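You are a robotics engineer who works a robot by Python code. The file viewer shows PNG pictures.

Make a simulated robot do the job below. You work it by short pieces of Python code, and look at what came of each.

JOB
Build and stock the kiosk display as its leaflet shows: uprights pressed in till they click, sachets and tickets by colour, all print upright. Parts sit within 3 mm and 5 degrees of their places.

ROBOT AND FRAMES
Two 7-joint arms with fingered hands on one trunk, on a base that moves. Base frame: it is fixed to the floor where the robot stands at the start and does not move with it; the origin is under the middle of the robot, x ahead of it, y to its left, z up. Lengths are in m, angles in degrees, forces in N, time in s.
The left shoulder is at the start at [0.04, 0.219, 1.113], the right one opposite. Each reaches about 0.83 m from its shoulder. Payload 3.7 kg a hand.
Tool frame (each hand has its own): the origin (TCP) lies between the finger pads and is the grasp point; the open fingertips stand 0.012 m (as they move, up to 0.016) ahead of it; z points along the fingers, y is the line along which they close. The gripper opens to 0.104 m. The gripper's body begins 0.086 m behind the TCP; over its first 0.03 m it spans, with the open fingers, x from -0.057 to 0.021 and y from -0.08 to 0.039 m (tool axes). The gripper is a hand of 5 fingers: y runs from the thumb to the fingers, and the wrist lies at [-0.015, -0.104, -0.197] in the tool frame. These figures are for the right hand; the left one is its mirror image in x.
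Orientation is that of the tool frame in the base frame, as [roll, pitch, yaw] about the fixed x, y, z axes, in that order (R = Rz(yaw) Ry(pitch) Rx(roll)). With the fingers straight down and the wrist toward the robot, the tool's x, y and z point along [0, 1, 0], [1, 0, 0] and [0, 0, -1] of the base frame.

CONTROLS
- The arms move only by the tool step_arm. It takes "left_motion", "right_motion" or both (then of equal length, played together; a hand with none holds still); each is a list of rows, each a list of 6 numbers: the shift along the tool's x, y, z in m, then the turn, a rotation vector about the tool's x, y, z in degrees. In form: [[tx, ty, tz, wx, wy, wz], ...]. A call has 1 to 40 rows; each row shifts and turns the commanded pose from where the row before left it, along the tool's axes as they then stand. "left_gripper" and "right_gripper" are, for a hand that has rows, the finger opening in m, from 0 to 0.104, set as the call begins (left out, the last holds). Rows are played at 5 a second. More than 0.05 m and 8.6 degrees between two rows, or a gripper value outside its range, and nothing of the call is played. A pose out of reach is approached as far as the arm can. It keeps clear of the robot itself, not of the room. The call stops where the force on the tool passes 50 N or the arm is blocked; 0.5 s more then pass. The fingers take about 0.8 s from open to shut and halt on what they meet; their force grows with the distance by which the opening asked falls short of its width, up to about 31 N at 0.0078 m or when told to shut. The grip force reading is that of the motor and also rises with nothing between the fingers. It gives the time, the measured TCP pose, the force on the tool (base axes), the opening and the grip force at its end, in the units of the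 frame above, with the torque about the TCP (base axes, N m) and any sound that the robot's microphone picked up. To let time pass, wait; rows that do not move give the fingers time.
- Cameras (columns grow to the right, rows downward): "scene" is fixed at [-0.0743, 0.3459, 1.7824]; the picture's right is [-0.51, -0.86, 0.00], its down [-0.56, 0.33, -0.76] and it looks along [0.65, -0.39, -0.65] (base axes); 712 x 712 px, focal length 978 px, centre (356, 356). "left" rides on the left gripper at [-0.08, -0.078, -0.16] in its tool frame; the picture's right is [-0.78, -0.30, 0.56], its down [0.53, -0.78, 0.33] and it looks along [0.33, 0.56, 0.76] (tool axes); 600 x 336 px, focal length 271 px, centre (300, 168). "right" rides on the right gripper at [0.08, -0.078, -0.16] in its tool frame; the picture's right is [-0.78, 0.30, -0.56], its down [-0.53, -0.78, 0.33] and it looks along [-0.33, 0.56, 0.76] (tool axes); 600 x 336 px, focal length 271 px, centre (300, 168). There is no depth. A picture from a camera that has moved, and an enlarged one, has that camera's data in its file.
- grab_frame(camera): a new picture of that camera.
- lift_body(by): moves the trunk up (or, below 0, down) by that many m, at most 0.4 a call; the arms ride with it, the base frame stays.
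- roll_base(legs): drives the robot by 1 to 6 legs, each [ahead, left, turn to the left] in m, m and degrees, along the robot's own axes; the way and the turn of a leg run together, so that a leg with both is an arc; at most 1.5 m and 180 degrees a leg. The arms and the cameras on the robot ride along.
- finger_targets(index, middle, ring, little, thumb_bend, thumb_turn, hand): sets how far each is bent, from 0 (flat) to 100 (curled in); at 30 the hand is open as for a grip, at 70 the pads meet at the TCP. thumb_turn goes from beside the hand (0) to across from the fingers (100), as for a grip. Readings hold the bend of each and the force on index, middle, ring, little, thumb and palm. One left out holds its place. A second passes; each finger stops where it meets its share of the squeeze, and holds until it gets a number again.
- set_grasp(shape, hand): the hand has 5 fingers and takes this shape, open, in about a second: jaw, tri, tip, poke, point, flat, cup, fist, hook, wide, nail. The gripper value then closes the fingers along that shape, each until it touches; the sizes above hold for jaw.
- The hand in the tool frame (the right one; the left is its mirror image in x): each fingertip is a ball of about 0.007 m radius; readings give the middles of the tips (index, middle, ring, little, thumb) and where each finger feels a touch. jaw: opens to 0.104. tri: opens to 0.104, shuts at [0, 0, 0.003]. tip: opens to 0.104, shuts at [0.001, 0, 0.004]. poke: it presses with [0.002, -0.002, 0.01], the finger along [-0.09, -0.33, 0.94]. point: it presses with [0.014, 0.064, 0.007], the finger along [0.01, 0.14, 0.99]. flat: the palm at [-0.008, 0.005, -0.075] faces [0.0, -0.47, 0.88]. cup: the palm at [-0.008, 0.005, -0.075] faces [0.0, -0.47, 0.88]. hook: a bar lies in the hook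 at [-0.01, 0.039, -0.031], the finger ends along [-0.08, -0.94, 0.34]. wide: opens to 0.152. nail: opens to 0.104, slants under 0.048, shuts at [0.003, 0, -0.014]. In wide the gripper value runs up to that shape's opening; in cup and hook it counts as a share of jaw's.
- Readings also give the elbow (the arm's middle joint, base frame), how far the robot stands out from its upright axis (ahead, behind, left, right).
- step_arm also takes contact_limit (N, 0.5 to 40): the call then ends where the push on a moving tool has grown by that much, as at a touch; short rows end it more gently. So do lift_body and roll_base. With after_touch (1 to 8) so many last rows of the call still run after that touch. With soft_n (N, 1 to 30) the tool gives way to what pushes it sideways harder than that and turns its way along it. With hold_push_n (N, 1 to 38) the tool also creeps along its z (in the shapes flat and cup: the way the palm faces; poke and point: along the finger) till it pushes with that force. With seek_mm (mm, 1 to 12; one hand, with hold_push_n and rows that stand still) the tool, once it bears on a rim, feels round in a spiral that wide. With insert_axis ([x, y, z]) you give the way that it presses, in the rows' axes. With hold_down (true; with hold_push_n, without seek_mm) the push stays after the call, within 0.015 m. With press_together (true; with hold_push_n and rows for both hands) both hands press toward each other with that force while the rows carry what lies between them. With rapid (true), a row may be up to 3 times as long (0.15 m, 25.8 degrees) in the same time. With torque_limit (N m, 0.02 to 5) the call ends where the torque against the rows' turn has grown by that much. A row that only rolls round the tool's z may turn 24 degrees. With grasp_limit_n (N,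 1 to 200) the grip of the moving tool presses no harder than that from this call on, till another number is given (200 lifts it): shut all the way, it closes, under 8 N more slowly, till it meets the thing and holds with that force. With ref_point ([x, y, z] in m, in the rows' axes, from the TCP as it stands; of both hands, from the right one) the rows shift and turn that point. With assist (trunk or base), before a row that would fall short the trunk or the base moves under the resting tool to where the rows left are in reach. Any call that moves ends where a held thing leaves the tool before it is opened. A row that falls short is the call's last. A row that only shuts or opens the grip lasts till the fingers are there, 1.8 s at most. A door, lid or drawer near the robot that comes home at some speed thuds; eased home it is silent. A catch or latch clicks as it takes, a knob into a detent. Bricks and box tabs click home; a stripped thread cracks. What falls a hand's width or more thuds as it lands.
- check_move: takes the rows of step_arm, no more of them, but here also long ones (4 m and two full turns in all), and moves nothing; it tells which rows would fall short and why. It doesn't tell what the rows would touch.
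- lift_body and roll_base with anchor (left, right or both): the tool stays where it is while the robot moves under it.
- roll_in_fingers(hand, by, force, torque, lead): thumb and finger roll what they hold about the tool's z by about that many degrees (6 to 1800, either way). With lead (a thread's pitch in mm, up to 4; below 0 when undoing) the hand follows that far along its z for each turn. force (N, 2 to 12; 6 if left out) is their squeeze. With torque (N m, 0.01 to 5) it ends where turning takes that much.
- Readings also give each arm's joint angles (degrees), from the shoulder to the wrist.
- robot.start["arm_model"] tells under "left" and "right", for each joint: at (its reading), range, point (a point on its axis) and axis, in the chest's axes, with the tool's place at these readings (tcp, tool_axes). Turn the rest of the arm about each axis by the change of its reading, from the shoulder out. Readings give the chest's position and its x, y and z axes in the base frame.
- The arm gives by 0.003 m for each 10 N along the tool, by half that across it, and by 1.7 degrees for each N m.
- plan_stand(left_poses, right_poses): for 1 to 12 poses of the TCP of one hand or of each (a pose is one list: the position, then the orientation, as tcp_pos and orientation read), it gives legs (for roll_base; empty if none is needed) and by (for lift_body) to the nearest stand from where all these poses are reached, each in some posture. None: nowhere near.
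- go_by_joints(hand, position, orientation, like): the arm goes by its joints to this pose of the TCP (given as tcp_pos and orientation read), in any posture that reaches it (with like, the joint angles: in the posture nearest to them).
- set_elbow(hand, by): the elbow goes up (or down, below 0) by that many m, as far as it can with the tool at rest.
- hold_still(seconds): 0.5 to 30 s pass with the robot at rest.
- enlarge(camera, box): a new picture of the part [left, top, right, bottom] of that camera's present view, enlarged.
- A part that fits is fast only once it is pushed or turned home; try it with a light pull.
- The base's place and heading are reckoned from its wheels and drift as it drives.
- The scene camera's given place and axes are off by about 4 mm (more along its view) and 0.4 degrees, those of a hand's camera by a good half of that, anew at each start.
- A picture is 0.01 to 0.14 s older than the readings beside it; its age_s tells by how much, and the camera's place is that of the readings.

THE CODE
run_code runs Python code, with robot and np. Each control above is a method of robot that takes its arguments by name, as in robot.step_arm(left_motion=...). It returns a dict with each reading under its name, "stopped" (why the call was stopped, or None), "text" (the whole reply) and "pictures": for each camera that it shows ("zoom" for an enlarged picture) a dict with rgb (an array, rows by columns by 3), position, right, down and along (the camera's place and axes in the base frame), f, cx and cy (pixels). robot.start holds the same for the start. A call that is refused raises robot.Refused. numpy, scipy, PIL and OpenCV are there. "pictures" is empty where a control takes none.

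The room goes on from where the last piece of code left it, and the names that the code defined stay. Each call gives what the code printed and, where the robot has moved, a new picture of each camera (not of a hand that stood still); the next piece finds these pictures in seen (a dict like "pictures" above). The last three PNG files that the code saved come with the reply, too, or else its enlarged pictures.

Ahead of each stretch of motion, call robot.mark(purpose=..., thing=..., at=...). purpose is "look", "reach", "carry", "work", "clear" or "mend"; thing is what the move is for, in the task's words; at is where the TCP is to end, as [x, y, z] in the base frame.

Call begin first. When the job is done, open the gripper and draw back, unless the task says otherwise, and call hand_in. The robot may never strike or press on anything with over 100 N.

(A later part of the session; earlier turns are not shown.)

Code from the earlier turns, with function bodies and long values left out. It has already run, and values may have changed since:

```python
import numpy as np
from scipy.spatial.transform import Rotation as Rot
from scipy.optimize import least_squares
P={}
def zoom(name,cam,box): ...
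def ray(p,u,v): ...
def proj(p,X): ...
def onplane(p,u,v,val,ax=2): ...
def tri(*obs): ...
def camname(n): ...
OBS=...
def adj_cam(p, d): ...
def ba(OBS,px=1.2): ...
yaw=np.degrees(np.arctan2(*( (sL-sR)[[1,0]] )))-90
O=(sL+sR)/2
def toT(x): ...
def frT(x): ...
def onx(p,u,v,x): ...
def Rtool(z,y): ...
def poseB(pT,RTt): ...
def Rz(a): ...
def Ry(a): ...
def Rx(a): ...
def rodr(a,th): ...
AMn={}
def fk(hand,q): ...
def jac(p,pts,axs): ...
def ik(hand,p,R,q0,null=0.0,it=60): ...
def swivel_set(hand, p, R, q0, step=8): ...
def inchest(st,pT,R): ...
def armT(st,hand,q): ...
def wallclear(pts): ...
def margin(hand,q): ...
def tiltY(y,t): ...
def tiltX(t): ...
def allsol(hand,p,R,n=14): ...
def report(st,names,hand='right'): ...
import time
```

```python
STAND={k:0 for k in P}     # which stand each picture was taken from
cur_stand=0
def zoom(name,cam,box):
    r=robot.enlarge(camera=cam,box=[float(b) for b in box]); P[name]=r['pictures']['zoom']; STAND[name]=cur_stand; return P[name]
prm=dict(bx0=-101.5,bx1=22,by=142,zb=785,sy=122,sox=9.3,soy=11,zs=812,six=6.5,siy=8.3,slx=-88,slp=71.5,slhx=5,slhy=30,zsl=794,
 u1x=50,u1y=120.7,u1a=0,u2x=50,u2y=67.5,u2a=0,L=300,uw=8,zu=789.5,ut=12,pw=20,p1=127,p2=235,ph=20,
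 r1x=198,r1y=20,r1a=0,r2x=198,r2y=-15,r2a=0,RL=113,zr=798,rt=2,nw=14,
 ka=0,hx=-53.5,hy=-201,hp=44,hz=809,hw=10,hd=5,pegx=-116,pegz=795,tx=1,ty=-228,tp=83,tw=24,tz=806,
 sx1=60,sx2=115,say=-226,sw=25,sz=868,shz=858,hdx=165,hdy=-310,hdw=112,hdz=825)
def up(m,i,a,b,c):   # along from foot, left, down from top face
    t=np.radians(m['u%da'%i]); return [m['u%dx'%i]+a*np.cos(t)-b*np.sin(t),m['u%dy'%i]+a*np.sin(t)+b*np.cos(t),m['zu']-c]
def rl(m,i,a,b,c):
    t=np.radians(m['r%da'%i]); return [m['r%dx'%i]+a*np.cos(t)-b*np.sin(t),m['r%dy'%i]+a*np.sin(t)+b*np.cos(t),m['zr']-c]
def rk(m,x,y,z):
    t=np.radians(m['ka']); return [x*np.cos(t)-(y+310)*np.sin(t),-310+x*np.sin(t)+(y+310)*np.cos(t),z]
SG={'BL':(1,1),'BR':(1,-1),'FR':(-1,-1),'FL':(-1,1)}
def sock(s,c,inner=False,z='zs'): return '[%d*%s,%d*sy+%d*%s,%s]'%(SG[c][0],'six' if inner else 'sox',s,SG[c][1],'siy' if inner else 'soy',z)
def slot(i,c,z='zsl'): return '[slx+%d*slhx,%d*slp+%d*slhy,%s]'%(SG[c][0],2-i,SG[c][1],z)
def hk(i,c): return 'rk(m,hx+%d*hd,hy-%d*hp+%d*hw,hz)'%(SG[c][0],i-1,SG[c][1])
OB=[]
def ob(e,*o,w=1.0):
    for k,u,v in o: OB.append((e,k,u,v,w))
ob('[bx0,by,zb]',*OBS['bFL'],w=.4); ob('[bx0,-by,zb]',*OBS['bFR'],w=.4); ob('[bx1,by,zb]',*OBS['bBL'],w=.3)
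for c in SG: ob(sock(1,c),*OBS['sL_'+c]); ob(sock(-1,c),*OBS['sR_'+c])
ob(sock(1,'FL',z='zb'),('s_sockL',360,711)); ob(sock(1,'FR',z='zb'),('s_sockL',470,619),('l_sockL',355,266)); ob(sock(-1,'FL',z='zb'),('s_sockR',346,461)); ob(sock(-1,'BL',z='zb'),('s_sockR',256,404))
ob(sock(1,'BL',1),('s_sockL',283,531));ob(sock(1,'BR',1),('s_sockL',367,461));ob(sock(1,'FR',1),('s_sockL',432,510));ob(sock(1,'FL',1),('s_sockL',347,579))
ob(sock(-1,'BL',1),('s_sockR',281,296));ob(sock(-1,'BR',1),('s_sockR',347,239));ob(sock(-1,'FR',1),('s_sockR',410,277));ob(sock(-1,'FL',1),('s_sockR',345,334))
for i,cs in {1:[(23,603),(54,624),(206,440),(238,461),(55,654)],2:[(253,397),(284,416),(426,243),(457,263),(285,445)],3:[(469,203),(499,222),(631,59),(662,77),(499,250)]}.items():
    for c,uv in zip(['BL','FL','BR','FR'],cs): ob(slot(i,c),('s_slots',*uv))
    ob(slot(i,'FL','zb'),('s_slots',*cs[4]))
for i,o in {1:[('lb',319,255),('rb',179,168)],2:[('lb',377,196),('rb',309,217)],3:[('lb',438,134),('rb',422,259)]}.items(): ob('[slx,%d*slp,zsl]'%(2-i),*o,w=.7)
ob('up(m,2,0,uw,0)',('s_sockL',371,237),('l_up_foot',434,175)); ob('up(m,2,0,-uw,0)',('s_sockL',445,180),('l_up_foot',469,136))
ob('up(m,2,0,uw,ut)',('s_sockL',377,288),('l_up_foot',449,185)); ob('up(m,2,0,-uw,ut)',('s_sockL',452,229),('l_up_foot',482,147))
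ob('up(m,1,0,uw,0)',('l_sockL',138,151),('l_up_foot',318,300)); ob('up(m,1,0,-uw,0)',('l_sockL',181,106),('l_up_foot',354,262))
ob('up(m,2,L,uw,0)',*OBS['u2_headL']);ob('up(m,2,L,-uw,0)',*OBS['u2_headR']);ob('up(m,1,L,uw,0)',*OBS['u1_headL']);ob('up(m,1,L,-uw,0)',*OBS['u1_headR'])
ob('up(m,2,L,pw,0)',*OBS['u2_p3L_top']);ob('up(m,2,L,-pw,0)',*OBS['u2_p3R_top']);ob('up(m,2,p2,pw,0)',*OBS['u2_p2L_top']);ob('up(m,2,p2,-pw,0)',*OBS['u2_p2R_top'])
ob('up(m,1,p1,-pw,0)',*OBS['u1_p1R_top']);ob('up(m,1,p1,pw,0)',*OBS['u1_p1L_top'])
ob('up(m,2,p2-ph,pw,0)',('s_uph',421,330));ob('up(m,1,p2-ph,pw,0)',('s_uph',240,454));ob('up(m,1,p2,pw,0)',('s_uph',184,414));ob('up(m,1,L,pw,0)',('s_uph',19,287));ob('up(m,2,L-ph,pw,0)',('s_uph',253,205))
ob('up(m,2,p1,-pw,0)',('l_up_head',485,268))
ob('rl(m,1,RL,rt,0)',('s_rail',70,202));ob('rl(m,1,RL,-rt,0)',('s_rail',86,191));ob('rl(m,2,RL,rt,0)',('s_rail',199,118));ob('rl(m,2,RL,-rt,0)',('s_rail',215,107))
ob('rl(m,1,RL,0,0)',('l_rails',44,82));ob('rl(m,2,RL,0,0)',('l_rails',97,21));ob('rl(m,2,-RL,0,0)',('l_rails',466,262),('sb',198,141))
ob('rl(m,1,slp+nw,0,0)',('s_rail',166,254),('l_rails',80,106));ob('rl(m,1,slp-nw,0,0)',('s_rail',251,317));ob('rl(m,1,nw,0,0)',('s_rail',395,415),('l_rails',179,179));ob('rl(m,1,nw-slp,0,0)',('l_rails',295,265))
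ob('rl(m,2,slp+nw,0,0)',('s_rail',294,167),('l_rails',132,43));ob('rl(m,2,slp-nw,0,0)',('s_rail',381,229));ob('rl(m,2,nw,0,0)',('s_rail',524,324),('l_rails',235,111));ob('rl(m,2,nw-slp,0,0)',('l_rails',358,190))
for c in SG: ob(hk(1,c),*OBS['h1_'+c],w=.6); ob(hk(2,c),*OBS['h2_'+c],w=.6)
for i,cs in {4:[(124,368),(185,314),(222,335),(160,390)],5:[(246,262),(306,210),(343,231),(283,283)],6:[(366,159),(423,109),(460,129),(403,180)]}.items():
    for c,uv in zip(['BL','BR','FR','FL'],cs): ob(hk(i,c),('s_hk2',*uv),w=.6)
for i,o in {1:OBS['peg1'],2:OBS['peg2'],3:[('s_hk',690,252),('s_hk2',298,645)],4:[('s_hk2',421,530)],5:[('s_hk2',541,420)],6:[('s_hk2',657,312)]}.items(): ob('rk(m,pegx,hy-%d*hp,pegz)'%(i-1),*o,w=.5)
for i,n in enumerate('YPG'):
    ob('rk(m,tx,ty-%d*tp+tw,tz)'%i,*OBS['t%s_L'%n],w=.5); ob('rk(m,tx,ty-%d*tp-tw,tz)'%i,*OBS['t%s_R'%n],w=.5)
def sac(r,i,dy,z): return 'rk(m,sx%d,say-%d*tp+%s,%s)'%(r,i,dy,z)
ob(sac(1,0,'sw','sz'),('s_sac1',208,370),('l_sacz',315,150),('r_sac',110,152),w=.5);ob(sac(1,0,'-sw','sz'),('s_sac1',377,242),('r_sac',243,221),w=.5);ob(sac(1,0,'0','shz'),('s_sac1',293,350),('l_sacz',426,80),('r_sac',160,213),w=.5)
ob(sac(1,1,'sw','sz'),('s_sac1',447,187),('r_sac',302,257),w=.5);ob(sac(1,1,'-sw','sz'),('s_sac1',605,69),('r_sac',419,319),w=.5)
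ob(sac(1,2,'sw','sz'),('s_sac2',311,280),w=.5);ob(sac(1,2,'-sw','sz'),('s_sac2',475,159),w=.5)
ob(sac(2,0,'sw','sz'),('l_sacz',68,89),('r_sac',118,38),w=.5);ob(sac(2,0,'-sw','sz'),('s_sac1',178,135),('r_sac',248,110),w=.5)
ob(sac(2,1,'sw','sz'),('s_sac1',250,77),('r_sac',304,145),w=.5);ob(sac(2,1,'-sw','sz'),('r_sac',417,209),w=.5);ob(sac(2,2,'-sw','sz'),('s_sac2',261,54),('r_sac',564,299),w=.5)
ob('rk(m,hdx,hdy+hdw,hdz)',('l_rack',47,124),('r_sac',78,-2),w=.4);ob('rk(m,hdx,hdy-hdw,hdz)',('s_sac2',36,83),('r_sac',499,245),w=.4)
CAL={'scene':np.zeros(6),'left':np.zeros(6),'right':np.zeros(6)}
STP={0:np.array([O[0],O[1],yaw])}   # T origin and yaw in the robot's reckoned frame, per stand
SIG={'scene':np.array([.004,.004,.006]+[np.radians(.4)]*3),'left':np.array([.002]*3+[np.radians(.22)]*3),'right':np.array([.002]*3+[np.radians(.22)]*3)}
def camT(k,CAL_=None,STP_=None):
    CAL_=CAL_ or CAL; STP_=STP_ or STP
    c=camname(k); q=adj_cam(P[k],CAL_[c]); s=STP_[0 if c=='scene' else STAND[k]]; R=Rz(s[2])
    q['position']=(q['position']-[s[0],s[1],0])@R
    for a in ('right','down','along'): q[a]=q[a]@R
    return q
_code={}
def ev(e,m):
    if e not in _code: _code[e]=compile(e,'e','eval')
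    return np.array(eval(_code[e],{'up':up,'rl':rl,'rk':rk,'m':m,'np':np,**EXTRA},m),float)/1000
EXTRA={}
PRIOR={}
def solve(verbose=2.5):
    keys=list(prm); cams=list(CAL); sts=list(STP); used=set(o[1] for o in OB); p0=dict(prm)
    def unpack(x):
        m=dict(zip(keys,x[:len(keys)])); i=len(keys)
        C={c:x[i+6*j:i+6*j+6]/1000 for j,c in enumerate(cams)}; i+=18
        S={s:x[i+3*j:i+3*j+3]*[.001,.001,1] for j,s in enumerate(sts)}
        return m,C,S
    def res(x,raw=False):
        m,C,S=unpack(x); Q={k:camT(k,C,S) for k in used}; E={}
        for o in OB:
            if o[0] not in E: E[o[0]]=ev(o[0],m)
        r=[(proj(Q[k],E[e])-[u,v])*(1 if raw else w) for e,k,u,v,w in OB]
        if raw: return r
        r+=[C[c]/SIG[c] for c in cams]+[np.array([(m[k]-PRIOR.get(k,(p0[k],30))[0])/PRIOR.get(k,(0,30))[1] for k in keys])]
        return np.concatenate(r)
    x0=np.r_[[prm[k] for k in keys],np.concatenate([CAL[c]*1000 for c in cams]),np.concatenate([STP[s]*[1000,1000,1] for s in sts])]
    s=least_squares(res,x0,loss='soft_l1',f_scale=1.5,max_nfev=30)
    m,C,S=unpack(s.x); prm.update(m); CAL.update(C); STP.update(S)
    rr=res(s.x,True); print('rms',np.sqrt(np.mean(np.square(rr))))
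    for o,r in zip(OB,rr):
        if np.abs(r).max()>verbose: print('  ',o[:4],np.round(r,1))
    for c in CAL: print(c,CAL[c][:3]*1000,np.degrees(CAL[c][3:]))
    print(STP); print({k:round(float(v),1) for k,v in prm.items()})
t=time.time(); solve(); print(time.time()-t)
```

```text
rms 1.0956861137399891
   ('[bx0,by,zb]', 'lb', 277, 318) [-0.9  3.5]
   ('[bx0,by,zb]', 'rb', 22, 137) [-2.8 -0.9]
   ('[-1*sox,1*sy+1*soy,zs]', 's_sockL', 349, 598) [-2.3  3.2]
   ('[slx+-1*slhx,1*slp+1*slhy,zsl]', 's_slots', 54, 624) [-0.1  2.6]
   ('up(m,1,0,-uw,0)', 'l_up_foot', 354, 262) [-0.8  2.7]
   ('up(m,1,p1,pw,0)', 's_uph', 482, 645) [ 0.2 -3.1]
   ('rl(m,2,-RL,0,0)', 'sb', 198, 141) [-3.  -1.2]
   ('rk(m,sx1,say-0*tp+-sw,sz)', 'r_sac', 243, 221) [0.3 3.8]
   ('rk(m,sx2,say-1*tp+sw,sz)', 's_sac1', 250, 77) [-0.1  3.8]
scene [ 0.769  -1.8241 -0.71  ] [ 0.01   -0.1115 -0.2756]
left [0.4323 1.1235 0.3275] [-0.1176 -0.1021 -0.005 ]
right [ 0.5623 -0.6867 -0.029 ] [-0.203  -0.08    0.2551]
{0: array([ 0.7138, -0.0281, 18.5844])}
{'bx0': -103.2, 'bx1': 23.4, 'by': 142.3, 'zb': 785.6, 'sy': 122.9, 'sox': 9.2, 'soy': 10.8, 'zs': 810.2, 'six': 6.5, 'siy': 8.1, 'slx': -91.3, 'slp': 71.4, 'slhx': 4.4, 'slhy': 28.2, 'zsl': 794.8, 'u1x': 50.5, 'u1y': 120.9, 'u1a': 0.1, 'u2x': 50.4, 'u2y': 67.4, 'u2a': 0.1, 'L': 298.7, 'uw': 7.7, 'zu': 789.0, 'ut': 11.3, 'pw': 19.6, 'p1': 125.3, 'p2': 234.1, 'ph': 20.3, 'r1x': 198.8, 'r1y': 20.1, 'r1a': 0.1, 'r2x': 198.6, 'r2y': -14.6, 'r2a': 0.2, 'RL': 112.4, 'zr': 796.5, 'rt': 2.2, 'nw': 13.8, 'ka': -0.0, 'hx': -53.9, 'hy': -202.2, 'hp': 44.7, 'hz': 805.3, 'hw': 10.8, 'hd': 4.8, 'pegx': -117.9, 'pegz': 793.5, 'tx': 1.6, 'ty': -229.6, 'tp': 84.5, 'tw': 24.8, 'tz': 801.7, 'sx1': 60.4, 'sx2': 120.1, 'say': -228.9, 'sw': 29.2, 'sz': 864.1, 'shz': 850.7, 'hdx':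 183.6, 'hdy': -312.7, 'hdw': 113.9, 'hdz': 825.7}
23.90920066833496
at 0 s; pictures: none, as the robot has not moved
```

```python
O=np.array([*STP[0][:2],0]); yaw=STP[0][2]; RT=Rz(yaw)
ZC={}
for h in ('left','right'):
    tcp0,A0,p0,a0=fk(h,np.zeros(7)); ZC[h]=dict(S=p0[1],E=p0[3],W=p0[5],A=A0,wt=(p0[5]-tcp0)@A0,s=1 if h=='left' else -1)
    print(h,p0[[1,3,5]],a0.round(2).tolist(),ZC[h]['wt'])
PSI=np.radians(np.arange(-180,180,4.))
def aik(hand,p,R,psi=PSI):
    """all postures over the swivel angle (0 = elbow down, +90 = elbow outward); returns q[n,4,7], elbow[n,3], wrist"""
    z=ZC[hand]; s=z['s']; W=p+R@z['wt']; v=W-z['S']; d=np.linalg.norm(v)
    u=z['E']-z['S']; f=z['W']-z['E']; lu=np.hypot(u[0],u[2]); lf=np.hypot(f[0],f[2])
    c=(d*d-lu*lu-lf*lf)/(2*lu*lf)
    if abs(c)>1: return None
    q4=np.arccos(c)+np.arctan2(u[0],-u[2])-np.arctan2(f[0],-f[2])
    R4=rodr(np.array([0,-1.,0]),q4); v0=u+R4@f; n0=v0/np.linalg.norm(v0); e0=u-n0*(u@n0); re=np.linalg.norm(e0); e0/=re
    B0=np.stack([n0,e0,np.cross(n0,e0)],1)
    n=v/d; dn=np.array([-0.3,0,-1.]); dn=dn-n*(dn@n); dn/=np.linalg.norm(dn); out=np.cross(n,dn)*s
    e=np.cos(psi)[:,None]*dn+np.sin(psi)[:,None]*out
    B=np.stack([np.tile(n,(len(psi),1)),e,np.cross(n,e)],2); Rs=B@B0.T
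    el=z['S']+Rs@u
    a=Rot.from_matrix(Rs).as_euler('YXZ',degrees=True); a2=np.stack([a[:,0]+180,180-a[:,1],a[:,2]+180],1)
    Rw=np.swapaxes(Rs@R4,1,2)@(R@z['A'].T); w=Rot.from_matrix(Rw).as_euler('ZYZ',degrees=True); w2=np.stack([w[:,0]+180,-w[:,1],w[:,2]+180],1)
    Q=[]
    for aa in (a,a2):
        for ww in (w,w2):
            Q.append(np.stack([-aa[:,0],s*aa[:,1],s*aa[:,2],np.full(len(psi),np.degrees(q4)),s*ww[:,0],-ww[:,1],s*ww[:,2]],1))
    Q=(np.stack(Q,1)+180)%360-180
    return Q,el,W
def margins(hand,Q):
    rg=AMn[hand][5]; return np.minimum(Q-rg[:,0],rg[:,1]-Q).min(-1)
for h in ('left','right'):
    p,R,_,_=fk(h,AMn[h][2]); Q,el,W=aik(h,p,R); i=np.unravel_index(np.abs(Q-AMn[h][2]).max(-1).argmin(),Q.shape[:2]); print(h,i,np.degrees(PSI[i[0]]),Q[i],AMn[h][2])
def envclear(Sx,El,W):
    t=np.linspace(0,1,7)[:,None,None]
    S=np.concatenate([Sx+(El-Sx)*t,El+(W-El)*t])
    dx=np.maximum(S[...,0]+0.315,0); dy=S[...,1]+0.36
    d1=np.where(dy>0,np.hypot(dx,dy),dx); d2=S[...,1]+0.52+0.11*S[...,0]
    d3=np.hypot(np.maximum(-0.137-S[...,0],0),np.maximum(S[...,2]-0.80,0))
    return np.minimum(np.minimum(d1,d2),d3).min(0)
def evalpose(st,hand,pT,R):
    p,Rc=inchest(st,pT,R); r=aik(hand,p,Rc)
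    if r is None: return None
    Q,el,W=r; c=np.array([st[0],st[1],st[3]]); Rb=Rz(st[2])
    cl=envclear(ZC[hand]['S']@Rb.T+c,el@Rb.T+c,W@Rb.T+c)
    body=np.where(el[:,2]<-0.05,np.hypot(np.maximum(el[:,0]-0.1,0),np.maximum(el[:,1]*ZC[hand]['s']-0.12,0)),0.2)
    return Q,margins(hand,Q),np.minimum(cl,body),el@Rb.T+c
y=[0,-1,0]
LP={'u1':([0.198,0.121,0.784],tiltY(y,0)),'u2':([0.198,0.068,0.784],tiltY(y,0)),'uL':([0,0.123,0.933],tiltY(y,90)),'uLup':([0,0.123,0.98],tiltY(y,90)),'uR':([0,-0.123,0.933],tiltY(y,90)),
'r1':([0.188,0.02,0.79],tiltY(y,0)),'r2':([0.188,-0.015,0.79],tiltY(y,0)),'rL':([0,0,0.91],tiltX(0)),'rU':([0,0,1.03],tiltX(0))}
RP={'hk1':([-0.085,-0.2,0.795],tiltY(y,30)),'hk6':([-0.085,-0.425,0.795],tiltY(y,30)),'hkLL':([-0.03,0.072,0.9],tiltY(y,30)),'hkUL':([-0.03,0.072,1.02],tiltY(y,30)),'hkLR':([-0.03,-0.072,0.9],tiltY(y,30)),
'sac6':([0.12,-0.38,0.85],Rx(-15)@tiltX(0)),'sac1':([0.06,-0.21,0.85],tiltX(0)),'sLL':([-0.07,0.09,0.895],tiltX(35)),'sLR':([-0.07,-0.055,0.895],tiltX(35)),'sUR':([-0.07,-0.055,1.0],tiltX(0)),
'hd':([0.184,-0.29,0.815],Rx(-15)@tiltX(0)),'hdp':([0,0,1.13],Rx(-15)@tiltX(0)),'tk':([-0.091,-0.07,0.81],tiltX(10))}
def score(st,hand,poses,zs=(1.03,1.11,1.22),verbose=False):
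    tot=[]
    for n,(pT,R) in poses.items():
        best=(-1,)
        for z in zs:
            r=evalpose((*st,z),hand,pT,R)
            if r is None: continue
            Q,m,cl,el=r; sc=np.minimum(m[:,:2]/15,((cl-0.06)/0.04)[:,None]); i=np.unravel_index(sc.argmax(),sc.shape)
            if sc[i]>best[0]: best=(round(sc[i],2),z,int(np.degrees(PSI[i[0]])),Q[i].astype(int),round(cl[i[0]],3))
        tot.append(best[0])
        if verbose: print(' ',n,*best)
    return min(tot)
for hand,poses in (('left',LP),('right',RP)):
    res=[]
    for x in (-0.52,-0.48,-0.44,-0.40,-0.36):
        for yy in (0.04,0.1,0.16,0.22,0.28):
            for hd in (-35,-18.6,0,15):
                res.append((score((x,yy,hd),hand,poses),x,yy,hd))
    res.sort(reverse=True); print(hand,res[:14])
```

```text
left [[ 0.0376  0.2204  0.0004]
 [ 0.0582  0.22   -0.3168]
 [ 0.0389  0.2197 -0.6096]] [[0.0, -1.0, 0.0], [1.0, 0.0, 0.0], [-0.0, 0.0, 1.0], [0.0, -1.0, 0.0], [-0.0, 0.0, 1.0], [0.0, -1.0, 0.0], [-0.0, 0.0, 1.0]] [ 0.0149 -0.1045 -0.1973]
right [[ 0.0376 -0.2179  0.0009]
 [ 0.0583 -0.2183 -0.3162]
 [ 0.0389 -0.2185 -0.609 ]] [[0.0, -1.0, 0.0], [-1.0, -0.0, -0.0], [0.0, -0.0, -1.0], [0.0, -1.0, 0.0], [0.0, -0.0, -1.0], [0.0, -1.0, 0.0], [0.0, -0.0, -1.0]] [-0.015  -0.1045 -0.1972]
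left (np.int64(66), np.int64(1)) 84.0 [  99.659    18.5043  -70.7331   78.3234 -117.3729   93.6608 -125.4519] [  98.67   18.09  -69.43   78.36 -118.59   94.38 -125.75]
right (np.int64(58), np.int64(1)) 52.0 [  79.2068   58.8093  -35.2951  126.9119 -102.3857  112.0606 -125.7103] [  78.24   58.01  -33.89  126.9  -102.88  113.07 -125.9 ]
left [(np.float64(1.31), -0.44, 0.28, -35), (np.float64(1.11), -0.4, 0.28, -35), (np.float64(1.0), -0.48, 0.22, -35), (np.float64(0.92), -0.44, 0.16, -18.6), (np.float64(0.83), -0.36, 0.28, -35), (np.float64(0.82), -0.48, 0.04, -18.6), (np.float64(0.79), -0.44, 0.22, -35), (np.float64(0.74), -0.4, 0.04, 0), (np.float64(0.74), -0.52, 0.1, -35), (np.float64(0.74), -0.52, 0.04, -35), (np.float64(0.69), -0.4, 0.22, -18.6), (np.float64(0.69), -0.4, 0.16, -18.6), (np.float64(0.66), -0.4, 0.22, -35), (np.float64(0.64), -0.36, 0.1, 0)]
right [(np.float64(0.95), -0.36, 0.22, -35), (np.float64(0.95), -0.44, 0.16, -18.6), (np.float64(0.95), -0.52, 0.16, 0), (np.float64(0.9), -0.44, 0.22, -18.6), (np.float64(0.83), -0.4, 0.22, -18.6), (np.float64(0.73), -0.48, 0.22, 0), (np.float64(0.73), -0.52, 0.22, 15), (np.float64(0.72), -0.48, 0.04, 0), (np.float64(0.72), -0.52, 0.04, 15), (np.float64(0.71), -0.4, 0.28, -18.6), (np.float64(0.71), -0.52, 0.04, 0), (np.float64(0.7), -0.4, 0.16, -18.6), (np.float64(0.68), -0.44, 0.04, 0), (np.float64(0.64), -0.48, 0.1, 0)]
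at 0 s; pictures: none, as the robot has not moved
```

```python
print(toT([0.245,0,0]))
st=(-0.435,0.175,-18.6)
def ranges(st,hand,poses,z):
    for n,(pT,R) in poses.items():
        r=evalpose((*st,z),hand,pT,R)
        if r is None: print(n,'out'); continue
        Q,m,cl,el=r; txt=''
        for b in (0,1):
            ok=(m[:,b]>4)&(cl>0.075); idx=np.where(ok)[0]
            if len(idx):
                for seg in np.split(idx,np.where(np.diff(idx)>1)[0]+1):
                    i=seg[np.argmax(m[seg,b])]; txt+=' | b%d %d..%d %s'%(b,np.degrees(PSI[seg[0]]),np.degrees(PSI[seg[-1]]),Q[i,b].astype(int))
        print(n,txt)
for z in (1.11,1.2):
    print('z',z); ranges(st,'left',LP,z); ranges(st,'right',RP,z)
```

```text
[-0.4354  0.176   0.    ]
z 1.11
u1  | b0 -140..-96 [  93  -12  137   46  -88  -69 -111] | b0 -84..124 [ 63  21 -53  46  86 -70 -60] | b1 -140..-96 [ 93 -12 137  46  91  69  68] | b1 -84..-64 [ 66 -16  62  46 156  92  84] | b1 -16..136 [ 63  21 -53  46 -93  70 119]
u2  | b0 -140..-100 [  90  -13  137   36  -90  -66 -101] | b0 -80..124 [ 66  12 -50  36  81 -69 -61] | b1 -140..-100 [ 90 -13 137  36  89  66  78] | b1 -80..-59 [ 69 -17  62  36 155  84  90] | b1 -12..140 [ 66  12 -50  36 -98  69 118]
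uL  | b0 0..132 [-15   0 -24 138  -8 -33 -89] | b1 12..68 [ -8  12 -31 138 155  38 115] | b1 104..132 [  74   36 -118  138  142   91 -166]
uLup 
uR  | b0 32..36 [ 28  -9 -62  94 -49 -56 -29] | b0 56..140 [ 55  -2 -88  94 -32 -77  -5] | b1 32..36 [ 28  -9 -62  94 130  56 150] | b1 56..64 [ 41  -4 -75  94 137  67 162]
r1  | b0 -140..-119 [ 88 -16 138  30 -93 -63 -93] | b0 -59..128 [ 69   5 -51  30  80 -67 -60] | b1 -140..-119 [ 88 -16 138  30  86  63  86] | b1 -59..-59 [ 70 -18  58  30 156  79  96] | b1 -12..140 [ 69   5 -51  30 -99  67 119]
r2 out
rL  | b0 88..176 [ 106    5 -108  100   69  -85  115] | b1 88..176 [ 106    5 -108  100 -110   85  -64]
rU  | b0 -180..-172 [ 151  -11 -137   96  120  -51   96] | b0 100..176 [ 125    5 -107   96   88  -83  105] | b1 -180..-172 [ 151  -11 -137   96  -59   51  -83] | b1 100..176 [ 125    5 -107   96  -91   83  -74]
hk1  | b0 0..59 [  2  -2  -6 125 -31 -90  76] | b1 0..24 [   2   -2   -6  125  148   90 -103]
hk6  | b0 -148..-116 [101  -9 133 101 -22 -34 -62] | b0 -59..24 [ 11  31   6 101   5 -76  79] | b1 -140..-116 [ 96 -13 127 101 154  37 127] | b1 -56..-40 [  39  -15   57  101  156   66 -162]
hkLL  | b0 128..160 [ 121  -14 -122  106   87  -85 -164] | b1 124..160 [ 109   -8 -114  106 -101   98   13]
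hkUL  | b1 -180..-176 [ 152  -16 -125  105  -66   70   -3] | b1 132..176 [ 129   -4 -108  105  -85   96    2]
hkLR  | b0 152..160 [ 130    0 -141  120   77  -67 -165] | b1 108..160 [ 113   15 -123  120 -114   91    6]
sac6  | b0 -144..132 [ 61  23 -23  47  32 -65 -23] | b1 -144..-44 [ 97  -4 128  47  90  39 101] | b1 12..59 [  61   23  -23   47 -147   65  156] | b1 132..132 [ 101   28 -140   47  -57   27  167]
sac1  | b0 -32..52 [ 51  36 -41  88  48 -73  14] | b0 128..128 [ 113   35 -139   88   85  -23   40] | b1 48..52 [  51   36  -41   88 -131   73 -165] | b1 128..128 [ 113   35 -139   88  -94   23 -139]
sLL  | b0 12..168 [  0   0 -48 137 -30 -70  20] | b1 12..68 [   0    0  -48  137  149   70 -159] | b1 160..168 [ 122  -16 -139  137 -157   92  -19]
sLR 
sUR  | b0 59..64 [  69   35  -47  127   59 -105   53] | b0 124..144 [ 135   40 -123  127   80  -52   71] | b1 59..64 [  69   35  -47  127 -120  105 -126] | b1 124..144 [ 135   40 -123  127  -99   52 -108]
hd  | b0 -140..140 [ 65   8 -22  33  20 -56 -17] | b1 -140..-32 [ 68  -8  43  33 147  54 139] | b1 24..40 [  65    9  -26   33 -156   56  163]
hdp  | b0 -180..-180 [ 163    0 -141   98  131  -43   38] | b0 92..176 [ 134   19 -102   98   92  -78   54] | b1 -180..-180 [ 163    0 -141   98  -48   43 -141] | b1 92..176 [ 134   19 -102   98  -87   78 -125]
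tk  | b0 0..59 [  0  -2  -7 134   6 -88  -9]
z 1.2
u1  | b0 -140..119 [ 55   2   4  26  34 -75 -82] | b1 -140..-64 [ 76  -6 128  26  99  65  73] | b1 -16..140 [  55    4   -3   26 -138   74   98]
u2 out
uL  | b0 -4..128 [ -23   -1  -19  124    2  -13 -100] | b1 4..44 [-17  11 -28 124 138  18 131] | b1 88..128 [  69   30 -130  124  133   94 -154]
uLup  | b0 -4..128 [-20  -1 -21 132  -2 -23 -97] | b1 8..56 [-14  10 -29 132 151  27 117] | b1 100..128 [  72   33 -125  132  137   92 -160]
uR  | b0 36..132 [ 43  -3 -88  83 -47 -68   2] | b1 36..36 [ 23  -7 -65  83 116  50 167] | b1 88..112 [  63   -6 -111   83  151   81 -160]
r1 out
r2 out
rL  | b0 12..32 [  27  -15  -37   97  -27 -106   46] | b0 59..164 [  92    5 -109   97   55  -86  118] | b1 12..24 [  27  -15  -37   97  152  106 -133] | b1 68..164 [  92    5 -109   97 -124   86  -61]
rU  | b0 -180..-180 [ 143  -16 -141  100  108  -43  112] | b0 92..176 [ 112    5 -108  100   74  -84  113] | b1 -180..-180 [ 143  -16 -141  100  -71   43  -67] | b1 92..176 [ 112    5 -108  100 -105   84  -66]
hk1  | b0 0..68 [ -3   8 -13 113 -29 -79  95] | b1 0..32 [ -5  -1  -6 113 147  73 -93] | b1 124..128 [  84   35 -137  113 -154   82    8]
hk6  | b0 -140..-100 [ 84  -9 131  90 -11 -34 -60] | b0 -64..32 [  7  32  -1  90   1 -61  89]
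hkLL  | b0 119..148 [  99  -12 -124  101   70  -93 -161] | b1 112..148 [  94   -9 -119  101 -114   99   16]
hkUL  | b0 144..160 [ 124  -12 -119  107   89  -86 -167] | b1 124..168 [ 115   -7 -113  107  -96   96   11]
hkLR  | b0 16..20 [  14   -2  -35  114  -39 -107   97] | b0 132..148 [ 105    7 -135  114   59  -83 -163] | b1 16..20 [ 14  -2 -35 114 140 107 -82] | b1 100..148 [  95   15 -124  114 -128   94    8]
sac6  | b0 -144..136 [ 55  13   0  37  15 -55 -36] | b1 -144..-48 [ 84  -2 122  37 100  35 102] | b1 12..88 [  57   21  -27   37 -144   51  153] | b1 112..136 [  87   25 -136   37  -53   22  161]
sac1  | b0 -36..64 [ 50  38 -55  82  48 -56  18] | b0 124..132 [  97   35 -133   82   67  -21   50] | b1 12..12 [  32   10   -6   82 -158   77  167] | b1 56..64 [  50   38  -55   82 -131   56 -161] | b1 124..132 [  97   35 -133   82 -112   21 -129]
sLL  | b0 0..140 [-15   0 -40 126 -33 -45  20] | b1 0..100 [ -11    4  -45  126  144   49 -151]
sLR  | b0 -4..64 [-17  -3  -7 131  14 -45 -19] | b1 52..64 [  14   48  -56  131  155   52 -111]
sUR  | b0 40..59 [ 52  36 -47 129  44 -98  48] | b0 128..140 [ 126   36 -132  129   57  -47   88] | b1 40..59 [  52   36  -47  129 -135   98 -131] | b1 128..140 [ 126   36 -132  129 -122   47  -91]
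hd out
hdp  | b0 84..176 [ 122   20 -102  107   78  -78   65] | b1 84..176 [ 122   20 -102  107 -101   78 -114]
tk  | b0 0..64 [ -9   0  -7 123   7 -68 -12] | b0 128..128 [  91   35 -142  123   -2  -58  119]
at 0 s; pictures: none, as the robot has not moved
```

```python
from scipy.spatial.transform import Slerp
def interp(keys,dp=0.03,da=8):
    out=[(np.array(keys[0][0],float),keys[0][1])]
    for (p0,R0),(p1,R1) in zip(keys[:-1],keys[1:]):
        p0=np.array(p0,float);p1=np.array(p1,float); rv=Rot.from_matrix(R1@R0.T).as_rotvec()
        n=int(max(1,np.ceil(np.linalg.norm(p1-p0)/dp),np.ceil(np.degrees(np.linalg.norm(rv))/da)))
        for k in range(1,n+1): out.append((p0+(p1-p0)*k/n,Rot.from_rotvec(rv*k/n).as_matrix()@R0))
    return out
def pathdp(st,hand,path,b0=None,ret=False):
    prevQ=None;V=None;back=[];Qs=[];els=[]
    for pT,R in path:
        r=evalpose(st,hand,pT,R)
        if r is None: return (-2,None,None) if ret else -2
        Q,m,cl,el=r; Q=Q[:,:2]; sc=np.minimum(m[:,:2]/15,((cl-0.06)/0.04)[:,None]); sc=np.minimum(sc,2).ravel(); Qf=Q.reshape(-1,7)
        if V is None:
            V=sc.copy(); C=-sc.copy()
            if b0 is not None: V[(np.arange(len(V))%2)!=b0]=-9
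        else:
            dist=np.abs(Qf[:,None]-prevQ[None]).max(-1); ok=dist<22
            cand=np.where(ok,np.minimum(V[None],sc[:,None]),-9); tie=cand-1e-4*(C[None]+dist/10)
            j=tie.argmax(1); V=cand[np.arange(len(j)),j]; C=C[j]-sc+dist[np.arange(len(j)),j]/10; back.append(j)
        prevQ=Qf;Qs.append(Qf);els.append(el)
    i=int((V-1e-4*C).argmax())
    if not ret: return V[i]
    v=V[i]; idx=[i]
    for j in back[::-1]: idx.append(j[idx[-1]])
    idx=idx[::-1]
    return v,np.array([Q[i] for Q,i in zip(Qs,idx)]),np.array([np.r_[np.degrees(PSI[i//2]),e[i//2]] for e,i in zip(els,idx)])
y=[0,-1,0]
K1=[([0.198,0.068,0.784],tiltY(y,0)),([0.18,0.06,0.88],tiltY(y,0)),([0.1,0,0.98],tiltY(y,40)),([0,-0.123,0.98],tiltY(y,90)),([0,-0.123,0.933],tiltY(y,90)),([-0.04,-0.11,0.95],tiltY(y,90))]
K2=[([0.198,0.121,0.784],tiltY(y,0)),([0.18,0.121,0.88],tiltY(y,0)),([0.1,0.12,0.98],tiltY(y,40)),([0,0.123,0.98],tiltY(y,90)),([0,0.123,0.933],tiltY(y,90)),([-0.04,0.125,0.95],tiltY(y,90))]
K3=[([0.188,-0.015,0.79],tiltY(y,10)),([0.17,0,0.93],tiltY(y,10)),([0.04,0,1.0],Rx(-10)@tiltX(0)),([0,0,0.91],Rx(-10)@tiltX(0)),([0,0,1.05],Rx(-10)@tiltX(0))]
paths=[interp(K) for K in (K1,K2,K3)]
res=[];t=time.time()
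for x in (-0.54,-0.50,-0.46,-0.42,-0.38):
    for yy in (0.04,0.1,0.16,0.22,0.28,0.34):
        for hd in (-50,-35,-18.6,0):
            for z in (1.05,1.11,1.17):
                st=(x,yy,hd,z)
                if any(evalpose(st,'left',*K[0]) is None for K in (K1,K3)): continue
                v=[pathdp(st,'left',p) for p in paths]; res.append((round(min(v),2),st,np.round(v,2)))
res.sort(key=lambda r:-r[0]); print(time.time()-t)
for r in res[:15]: print(r)
```

```text
99.48976755142212
(np.float64(0.74), (-0.46, 0.34, -50, 1.17), array([1.8 , 0.74, 1.97]))
(np.float64(0.59), (-0.5, 0.34, -50, 1.11), array([1.49, 0.65, 0.59]))
(np.float64(0.56), (-0.42, 0.28, -35, 1.17), array([1.08, 0.56, 2.  ]))
(np.float64(0.53), (-0.42, 0.34, -50, 1.17), array([1.52, 0.53, 1.95]))
(np.float64(0.48), (-0.42, 0.34, -35, 1.05), array([0.48, 0.54, 1.62]))
(np.float64(0.46), (-0.46, 0.28, -35, 1.11), array([1.37, 0.46, 1.87]))
(np.float64(0.45), (-0.42, 0.34, -35, 1.11), array([0.45, 0.87, 1.23]))
(np.float64(0.43), (-0.46, 0.34, -50, 1.11), array([1.84, 0.43, 1.94]))
(np.float64(0.39), (-0.5, 0.28, -50, 1.17), array([2.  , 0.39, 1.97]))
(np.float64(0.39), (-0.38, 0.22, -18.6, 1.17), array([0.59, 0.39, 1.62]))
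(np.float64(0.36), (-0.38, 0.34, -50, 1.17), array([1.21, 0.36, 1.84]))
(np.float64(0.34), (-0.38, 0.28, -35, 1.17), array([0.82, 0.34, 1.94]))
(np.float64(0.3), (-0.42, 0.22, -18.6, 1.11), array([0.72, 0.3 , 1.59]))
(np.float64(0.29), (-0.5, 0.34, -50, 1.05), array([1.87, 0.29, 1.72]))
(np.float64(0.25), (-0.42, 0.34, -50, 1.11), array([1.55, 0.25, 1.91]))
at 0 s; pictures: none, as the robot has not moved
```

```python
PSI=np.radians(np.arange(-20,180,5.))
def evalpose(st,hand,pT,R):
    p,Rc=inchest(st,pT,R); r=aik(hand,p,Rc,PSI)
    if r is None: return None
    Q,el,W=r; c=np.array([st[0],st[1],st[3]]); Rb=Rz(st[2])
    cl=envclear(ZC[hand]['S']@Rb.T+c,el@Rb.T+c,W@Rb.T+c)
    body=np.where(el[:,2]<-0.05,np.hypot(np.maximum(el[:,0]-0.1,0),np.maximum(el[:,1]*ZC[hand]['s']-0.12,0)),0.2)
    return Q,margins(hand,Q),np.minimum(cl,body),el@Rb.T+c
Rh=tiltY([0,-1,0],30)
KH=[([-0.085,-0.425,0.795],Rh),([-0.085,-0.2,0.795],Rh),([-0.085,-0.15,0.9],Rh),([-0.03,-0.072,0.9],Rh),([-0.03,0.072,0.9],Rh),([-0.03,0.072,1.02],Rh),([-0.03,-0.072,1.02],Rh)]
pH=interp(KH,0.05)
def search(hand,paths,xs,ys,hs,zs,top=8):
    res=[]
    for x in xs:
        for yy in ys:
            for hd in hs:
                for z in zs:
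                    st=(x,yy,hd,z)
                    if any(evalpose(st,hand,*p[0]) is None for p in paths): continue
                    v=[pathdp(st,hand,p) for p in paths]; res.append((round(float(min(v)),2),st,np.round(v,2)))
    res.sort(key=lambda r:-r[0])
    for r in res[:top]: print(r)
    return res
t=time.time()
print('hooks left'); r1=search('left',[pH],(-0.66,-0.6,-0.54,-0.48),(0.04,0.1,0.16,0.22),(-75,-60,-45,-30),(1.11,1.2))
print('hooks right'); r2=search('right',[pH],(-0.6,-0.54,-0.48,-0.42),(0.1,0.16,0.22,0.28),(-30,-15,0,15),(1.11,1.2))
print(time.time()-t)
```

```text
hooks left
(1.82, (-0.66, 0.04, -45, 1.11), array([1.82]))
(1.52, (-0.66, 0.04, -60, 1.2), array([1.52]))
(1.52, (-0.66, 0.1, -60, 1.11), array([1.52]))
(1.38, (-0.66, 0.04, -60, 1.11), array([1.38]))
(1.32, (-0.66, 0.1, -75, 1.2), array([1.32]))
(1.32, (-0.66, 0.16, -75, 1.11), array([1.32]))
(1.22, (-0.66, 0.1, -75, 1.11), array([1.22]))
(1.18, (-0.66, 0.04, -75, 1.2), array([1.18]))
hooks right
(1.06, (-0.6, 0.28, -15, 1.11), array([1.06]))
(1.06, (-0.54, 0.28, -30, 1.11), array([1.06]))
(0.91, (-0.6, 0.28, 0, 1.2), array([0.91]))
(0.91, (-0.48, 0.28, -30, 1.2), array([0.91]))
(0.88, (-0.6, 0.22, -15, 1.2), array([0.88]))
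(0.85, (-0.6, 0.22, -15, 1.11), array([0.85]))
(0.82, (-0.54, 0.28, -15, 1.2), array([0.82]))
(0.77, (-0.6, 0.16, -15, 1.2), array([0.77]))
11.846032619476318
at 0 s; pictures: none, as the robot has not moved
```

```python
def Rs(t,lean): return Ry(-t)@Rx(-lean)@tiltX(0)
for lean in (0,25):
    KS=[([0.12,-0.38,0.85],Rs(0,lean)),([0.06,-0.21,0.85],Rs(0,lean)),([0.04,-0.21,0.94],Rs(0,lean)),([-0.08,-0.16,0.93],Rs(20,lean)),([-0.075,-0.055,0.89],Rs(25,lean)),([-0.075,0.09,0.89],Rs(25,lean)),([-0.075,0.09,1.0],Rs(15,lean)),([-0.075,-0.055,1.0],Rs(15,lean))]
    pS=interp(KS,0.05)
    print('sachets left',lean); search('left',[pS],(-0.66,-0.6,-0.54,-0.48),(0.04,0.1,0.16),(-75,-60,-45,-30),(1.11,1.2),5)
    print('sachets right',lean); search('right',[pS],(-0.56,-0.52,-0.48,-0.44,-0.40),(0.1,0.16,0.22,0.28),(-30,-15,0,15),(1.11,1.2),6)
```

```text
sachets left 0
(-1.1, (-0.6, 0.04, -75, 1.11), array([-1.1]))
(-1.71, (-0.54, 0.04, -75, 1.2), array([-1.71]))
(-9.0, (-0.6, 0.04, -75, 1.2), array([-9.]))
(-9.0, (-0.54, 0.04, -75, 1.11), array([-9.]))
(-9.0, (-0.54, 0.04, -60, 1.11), array([-9.]))
sachets right 0
(0.48, (-0.52, 0.1, 0, 1.2), array([0.48]))
(0.41, (-0.48, 0.1, -15, 1.11), array([0.41]))
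(0.37, (-0.4, 0.1, -30, 1.2), array([0.37]))
(0.24, (-0.56, 0.1, 15, 1.2), array([0.24]))
(0.19, (-0.44, 0.1, -15, 1.2), array([0.19]))
(0.17, (-0.52, 0.1, 0, 1.11), array([0.17]))
sachets left 25
(-0.02, (-0.66, 0.04, -75, 1.2), array([-0.02]))
(-0.11, (-0.66, 0.04, -75, 1.11), array([-0.11]))
(-0.72, (-0.6, 0.04, -60, 1.11), array([-0.72]))
(-0.78, (-0.6, 0.04, -75, 1.2), array([-0.78]))
(-0.78, (-0.6, 0.1, -75, 1.2), array([-0.78]))
sachets right 25
(0.53, (-0.48, 0.16, -15, 1.2), array([0.53]))
(0.47, (-0.56, 0.1, 15, 1.2), array([0.47]))
(0.46, (-0.56, 0.1, 0, 1.2), array([0.46]))
(0.45, (-0.44, 0.16, -30, 1.11), array([0.45]))
(0.41, (-0.56, 0.16, 0, 1.11), array([0.41]))
(0.38, (-0.52, 0.1, -15, 1.11), array([0.38]))
at 0 s; pictures: none, as the robot has not moved
```

```python
ST1=(-0.45,0.25,-32)
for z in (1.05,1.11,1.17,1.22):
    print(z,[round(float(pathdp((*ST1,z),'left',p)),2) for p in paths],round(float(pathdp((*ST1,z),'left',interp(K2[2:]))),2))
# camera axes in tool frame
CAMT={}
for h in ('left','right'):
    R=Rot.from_euler('xyz',robot.start[h+'_orientation'],degrees=True).as_matrix(); p=robot.start['pictures'][h]
    CAMT[h]=((np.array(p['position'])-robot.start[h+'_tcp_pos'])@R,R.T@np.stack([p['right'],p['down'],p['along']],1)); print(h,CAMT[h])
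def camview(h,pT,R,X):
    c,B=CAMT[h]; d=(np.array(X)-(np.array(pT)+R@c))@(R@B); return np.stack([300+270.8*d[...,0]/d[...,2],168+270.8*d[...,1]/d[...,2],d[...,2]],-1)
HP=np.array([[0.006,0.066,0.003],[-0.043,0.064,-0.019],[0,-0.066,0.002],[0.024,0.04,-0.08],[-0.058,0.04,-0.08],[0.1,-0.09,-0.17],[-0.015,-0.104,-0.197]])
LM=np.array([[0,0.123,0.81],[0,-0.123,0.81],[0,0.11,0.91],[0,-0.11,0.91],[0,0.11,1.02],[0,-0.11,1.02]])
rng=np.random.default_rng(1); cands=[]
Rs_=Rot.random(60000,random_state=1).as_matrix()
for R in Rs_:
    al=R@CAMT['right'][1][:,2]
    if al[2]>-0.2 or al[0]<0 or al[1]<0: continue
    for _ in range(12):
        p=np.array([rng.uniform(-0.25,0.1),rng.uniform(-0.36,-0.2),rng.uniform(0.94,1.12)])
        H=p+HP@R.T
        if H[:,1].max()>-0.185 or H[:,2].min()<0.93 or H[:,1].min()<-0.40: continue
        v=camview('right',p,R,LM); v2=camview('right',p+[0,0,0.11],R,LM[:1]); vv=np.vstack([v,v2])
        if (vv[:,2]<0.1).any() or vv[:,0].min()<15 or vv[:,1].min()<12 or vv[:,1].max()>325 or ((vv[:,0]>280)&(vv[:,1]>110)).any(): continue
        r=evalpose((*ST1,1.11),'right',p,R)
        if r is None: continue
        Q,m,cl,el=r; sc=np.minimum(m[:,1]/15,(cl-0.06)/0.04); i=sc.argmax()
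        if sc[i]<0.8: continue
        cands.append((np.abs(Q[i,1]-AMn['right'][2]).max(),sc[i],p,R,Q[i,1],v,np.degrees(PSI[i])))
print(len(cands)); cands.sort(key=lambda c:c[0])
for c in cands[:12]: print(np.round(c[:2],2),c[2],'z',c[3][:,2].round(2),'y',c[3][:,1].round(2),c[4].astype(int),'cam',(c[2]+c[3]@CAMT['right'][0]).round(2),c[6])
```

```text
1.05 [1.4, -0.16, 2.0] -0.16
1.11 [1.41, 0.21, 2.0] 0.21
1.17 [1.39, 0.58, 1.75] 0.58
1.22 [-2.0, 0.96, -2.0] 0.96
left (array([-0.0826, -0.0782, -0.1597]), array([[-0.7761,  0.5336,  0.336 ],
       [-0.2935, -0.7774,  0.5564],
       [ 0.558 ,  0.3333,  0.76  ]]))
right (array([ 0.0807, -0.0766, -0.1601]), array([[-0.7763, -0.5351, -0.3332],
       [ 0.2976, -0.7772,  0.5545],
       [-0.5557,  0.3312,  0.7625]]))
38
[72.93  1.1 ] [-0.0356 -0.2252  1.0781] z [ 0.05  0.73 -0.69] y [ 0.81 -0.43 -0.4 ] [  82   27  -34   53 -102   98 -140] cam [-0.06 -0.26  1.27] 35.0
[91.9   1.07] [-0.0487 -0.2309  1.1011] z [-0.1   0.73 -0.67] y [ 0.85 -0.29 -0.44] [  97   26  -59   35  -80   98 -155] cam [-0.06 -0.28  1.29] 55.0
[98.69  0.96] [-0.0623 -0.2428  1.0944] z [ 0.03  0.81 -0.59] y [ 0.52 -0.51 -0.68] [ 119   27 -132   39  -25   85 -139] cam [-0.04 -0.31  1.28] 119.99999999999999
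[148.92   0.85] [ 0.0242 -0.3316  1.028 ] z [ 0.53 -0.52 -0.66] y [-0.34  0.59 -0.74] [  95    4  -25   14 -150   95   23] cam [-0.1  -0.34  1.18] 25.0
[154.33   1.11] [ 0.0351 -0.29    1.0356] z [ 0.54 -0.47 -0.7 ] y [-0.38  0.6  -0.7 ] [  97    4  -48   18 -125   98   28] cam [-0.08 -0.31  1.19] 50.0
[156.24   1.39] [ 0.033  -0.3048  1.0597] z [ 0.66 -0.36 -0.66] y [-0.24  0.73 -0.64] [  98   13  -56   22 -102   93   30] cam [-0.11 -0.35  1.18] 55.0
[161.83   2.39] [ 0.0307 -0.2912  1.1034] z [ 0.68 -0.47 -0.57] y [-0.27  0.57 -0.78] [ 115   18 -111   41  -62   78   35] cam [-0.11 -0.31  1.23] 110.0
[165.03   1.69] [ 0.0189 -0.2752  1.0813] z [ 0.63 -0.27 -0.73] y [-0.19  0.86 -0.48] [108  18 -98  27 -54  88  39] cam [-0.13 -0.33  1.2 ] 95.0
[169.4    1.22] [ 0.0022 -0.2674  0.9977] z [ 0.69  0.04 -0.72] y [-0.12  0.99 -0.07] [ 83  22 -41  30 -82  96  43] cam [-0.16 -0.36  1.06] 40.0
[170.33   1.29] [-0.0569 -0.3201  1.0635] z [ 0.43 -0.26 -0.86] y [-0.07  0.95 -0.32] [ 113   22 -125   26  -30   94   44] cam [-0.19 -0.37  1.19] 115.0
[171.61   1.55] [-0.022  -0.2732  1.0639] z [ 0.51 -0.13 -0.85] y [-0.08  0.98 -0.2 ] [ 111   21 -122   27  -22   91   45] cam [-0.17 -0.34  1.18] 115.0
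[173.43   2.12] [-0.0191 -0.3025  1.0896] z [ 0.53 -0.48 -0.7 ] y [-0.17  0.75 -0.64] [ 118   24 -115   45  -54   81   47] cam [-0.16 -0.32  1.23] 110.0
at 0 s; pictures: none, as the robot has not moved
```

```python
cands=[]
LM=np.array([[0,0.123,0.81],[0,-0.123,0.81],[0,0.11,0.91],[0,-0.11,0.91]])
for yw in range(-40,41,10):
  for ln in range(0,71,10):
    for tl in range(-20,41,10):
      R=Rz(yw)@Ry(-tl)@Rx(ln)@tiltX(0)
      for px in (-0.12,-0.08,-0.04,0):
        for py in (-0.29,-0.25,-0.22):
          for pz in (0.94,0.98,1.02):
            p=np.array([px,py,pz]); H=p+HP@R.T
            if H[:,1].max()>-0.185 or H[:,2].min()<0.915 or H[:,1].min()<-0.41: continue
            v=camview('right',p,R,LM); v2=camview('right',p+[0,0,0.11],R,LM[:1]); vv=np.vstack([v,v2])
            if (vv[:,2]<0.1).any() or vv[:,0].min()<15 or vv[:,1].min()<12 or vv[:,1].max()>325 or ((vv[:,0]>280)&(vv[:,1]>110)).any(): continue
            r=evalpose((*ST1,1.11),'right',p,R)
            if r is None: continue
            Q,m,cl,el=r; sc=np.minimum(m[:,1]/15,(cl-0.06)/0.04); i=sc.argmax()
            if sc[i]<0.7: continue
            cam=p+R@CAMT['right'][0]
            cands.append((-cam[0]+0.5*cam[2],sc[i],(yw,ln,tl),p,R,Q[i,1],v,np.degrees(PSI[i]),cam))
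cands.sort(key=lambda c:c[0]); print(len(cands))
for c in cands[:15]: print(np.round(c[:2],2),c[2],c[3],c[5].astype(int),'cam',c[8].round(2),c[7],c[6][:,:2].astype(int).tolist())
```

```text
368
[0.61 0.88] (-20, 40, -20) [ 0.   -0.22  0.98] [  79   25  -49   43  -92   84 -158] cam [-0.03 -0.25  1.17] 50.0 [[88, 258], [248, 242], [17, 259], [200, 239]]
[0.62 1.02] (-20, 50, -20) [ 0.   -0.22  0.98] [  75   26  -43   44  -88   82 -156] cam [-0.04 -0.28  1.16] 45.0 [[130, 276], [271, 252], [68, 278], [219, 249]]
[0.63 0.95] (0, 40, -10) [ 0.   -0.22  0.98] [  97   16 -129   17   -7   81  157] cam [-0.05 -0.26  1.17] 125.00000000000001 [[101, 197], [244, 238], [47, 170], [203, 213]]
[0.63 1.24] (0, 50, 0) [ 0.   -0.22  0.94] [ 85  22 -97  20 -22  77 152] cam [-0.08 -0.29  1.1 ] 95.0 [[110, 224], [247, 258], [56, 188], [195, 216]]
[0.63 0.95] (-20, 40, -20) [ 0.   -0.22  1.02] [  84   24  -50   41  -90   87 -157] cam [-0.03 -0.25  1.21] 50.0 [[110, 258], [257, 243], [53, 258], [218, 241]]
[0.64 0.88] (10, 30, -20) [-0.04 -0.22  0.98] [  90   12  -46   15 -100  101  157] cam [-0.05 -0.23  1.17] 45.0 [[112, 95], [251, 169], [61, 55], [222, 139]]
[0.64 1.39] (-30, 40, -20) [ 0.   -0.25  1.02] [  78   22  -29   44 -111   91 -151] cam [-0.03 -0.28  1.21] 29.999999999999996 [[91, 303], [239, 260], [25, 315], [195, 266]]
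[0.64 1.59] (-30, 40, -20) [ 0.   -0.22  1.02] [  75   24  -32   54 -108   90 -143] cam [-0.03 -0.25  1.21] 35.0 [[108, 298], [259, 255], [47, 308], [220, 258]]
[0.64 1.42] (10, 40, -10) [-0.04 -0.22  0.94] [  93   21 -114   23  -22   84  150] cam [-0.08 -0.27  1.13] 110.0 [[124, 132], [256, 190], [75, 89], [218, 147]]
[0.64 0.75] (-10, 50, 0) [ 0.   -0.22  0.94] [ 100   30 -133   47   10   54  148] cam [-0.09 -0.28  1.1 ] 125.00000000000001 [[84, 263], [243, 273], [18, 231], [186, 235]]
[0.64 1.13] (20, 30, -10) [-0.04 -0.22  0.94] [ 84  15 -51  19 -88  97 144] cam [-0.08 -0.24  1.13] 50.0 [[128, 76], [252, 172], [88, 18], [229, 123]]
[0.65 0.9 ] (-20, 50, -10) [ 0.   -0.22  0.98] [  67   29  -35   55  -91   77 -158] cam [-0.07 -0.27  1.16] 40.0 [[110, 296], [263, 274], [45, 288], [211, 261]]
[0.65 1.25] (10, 40, 10) [ 0.   -0.22  0.94] [  75    9   19   20 -136   96  139] cam [-0.1  -0.28  1.1 ] -20.0 [[94, 184], [225, 254], [56, 132], [191, 194]]
[0.65 1.29] (10, 30, -10) [-0.04 -0.25  0.94] [  82   17  -36   21 -102   95  150] cam [-0.08 -0.27  1.13] 35.0 [[75, 92], [220, 169], [18, 36], [184, 120]]
[0.65 1.37] (10, 30, -10) [-0.04 -0.22  0.94] [ 102   25 -126   40  -20   72  148] cam [-0.08 -0.24  1.13] 119.99999999999999 [[91, 101], [239, 180], [38, 46], [210, 134]]
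at 0 s; pictures: none, as the robot has not moved
```

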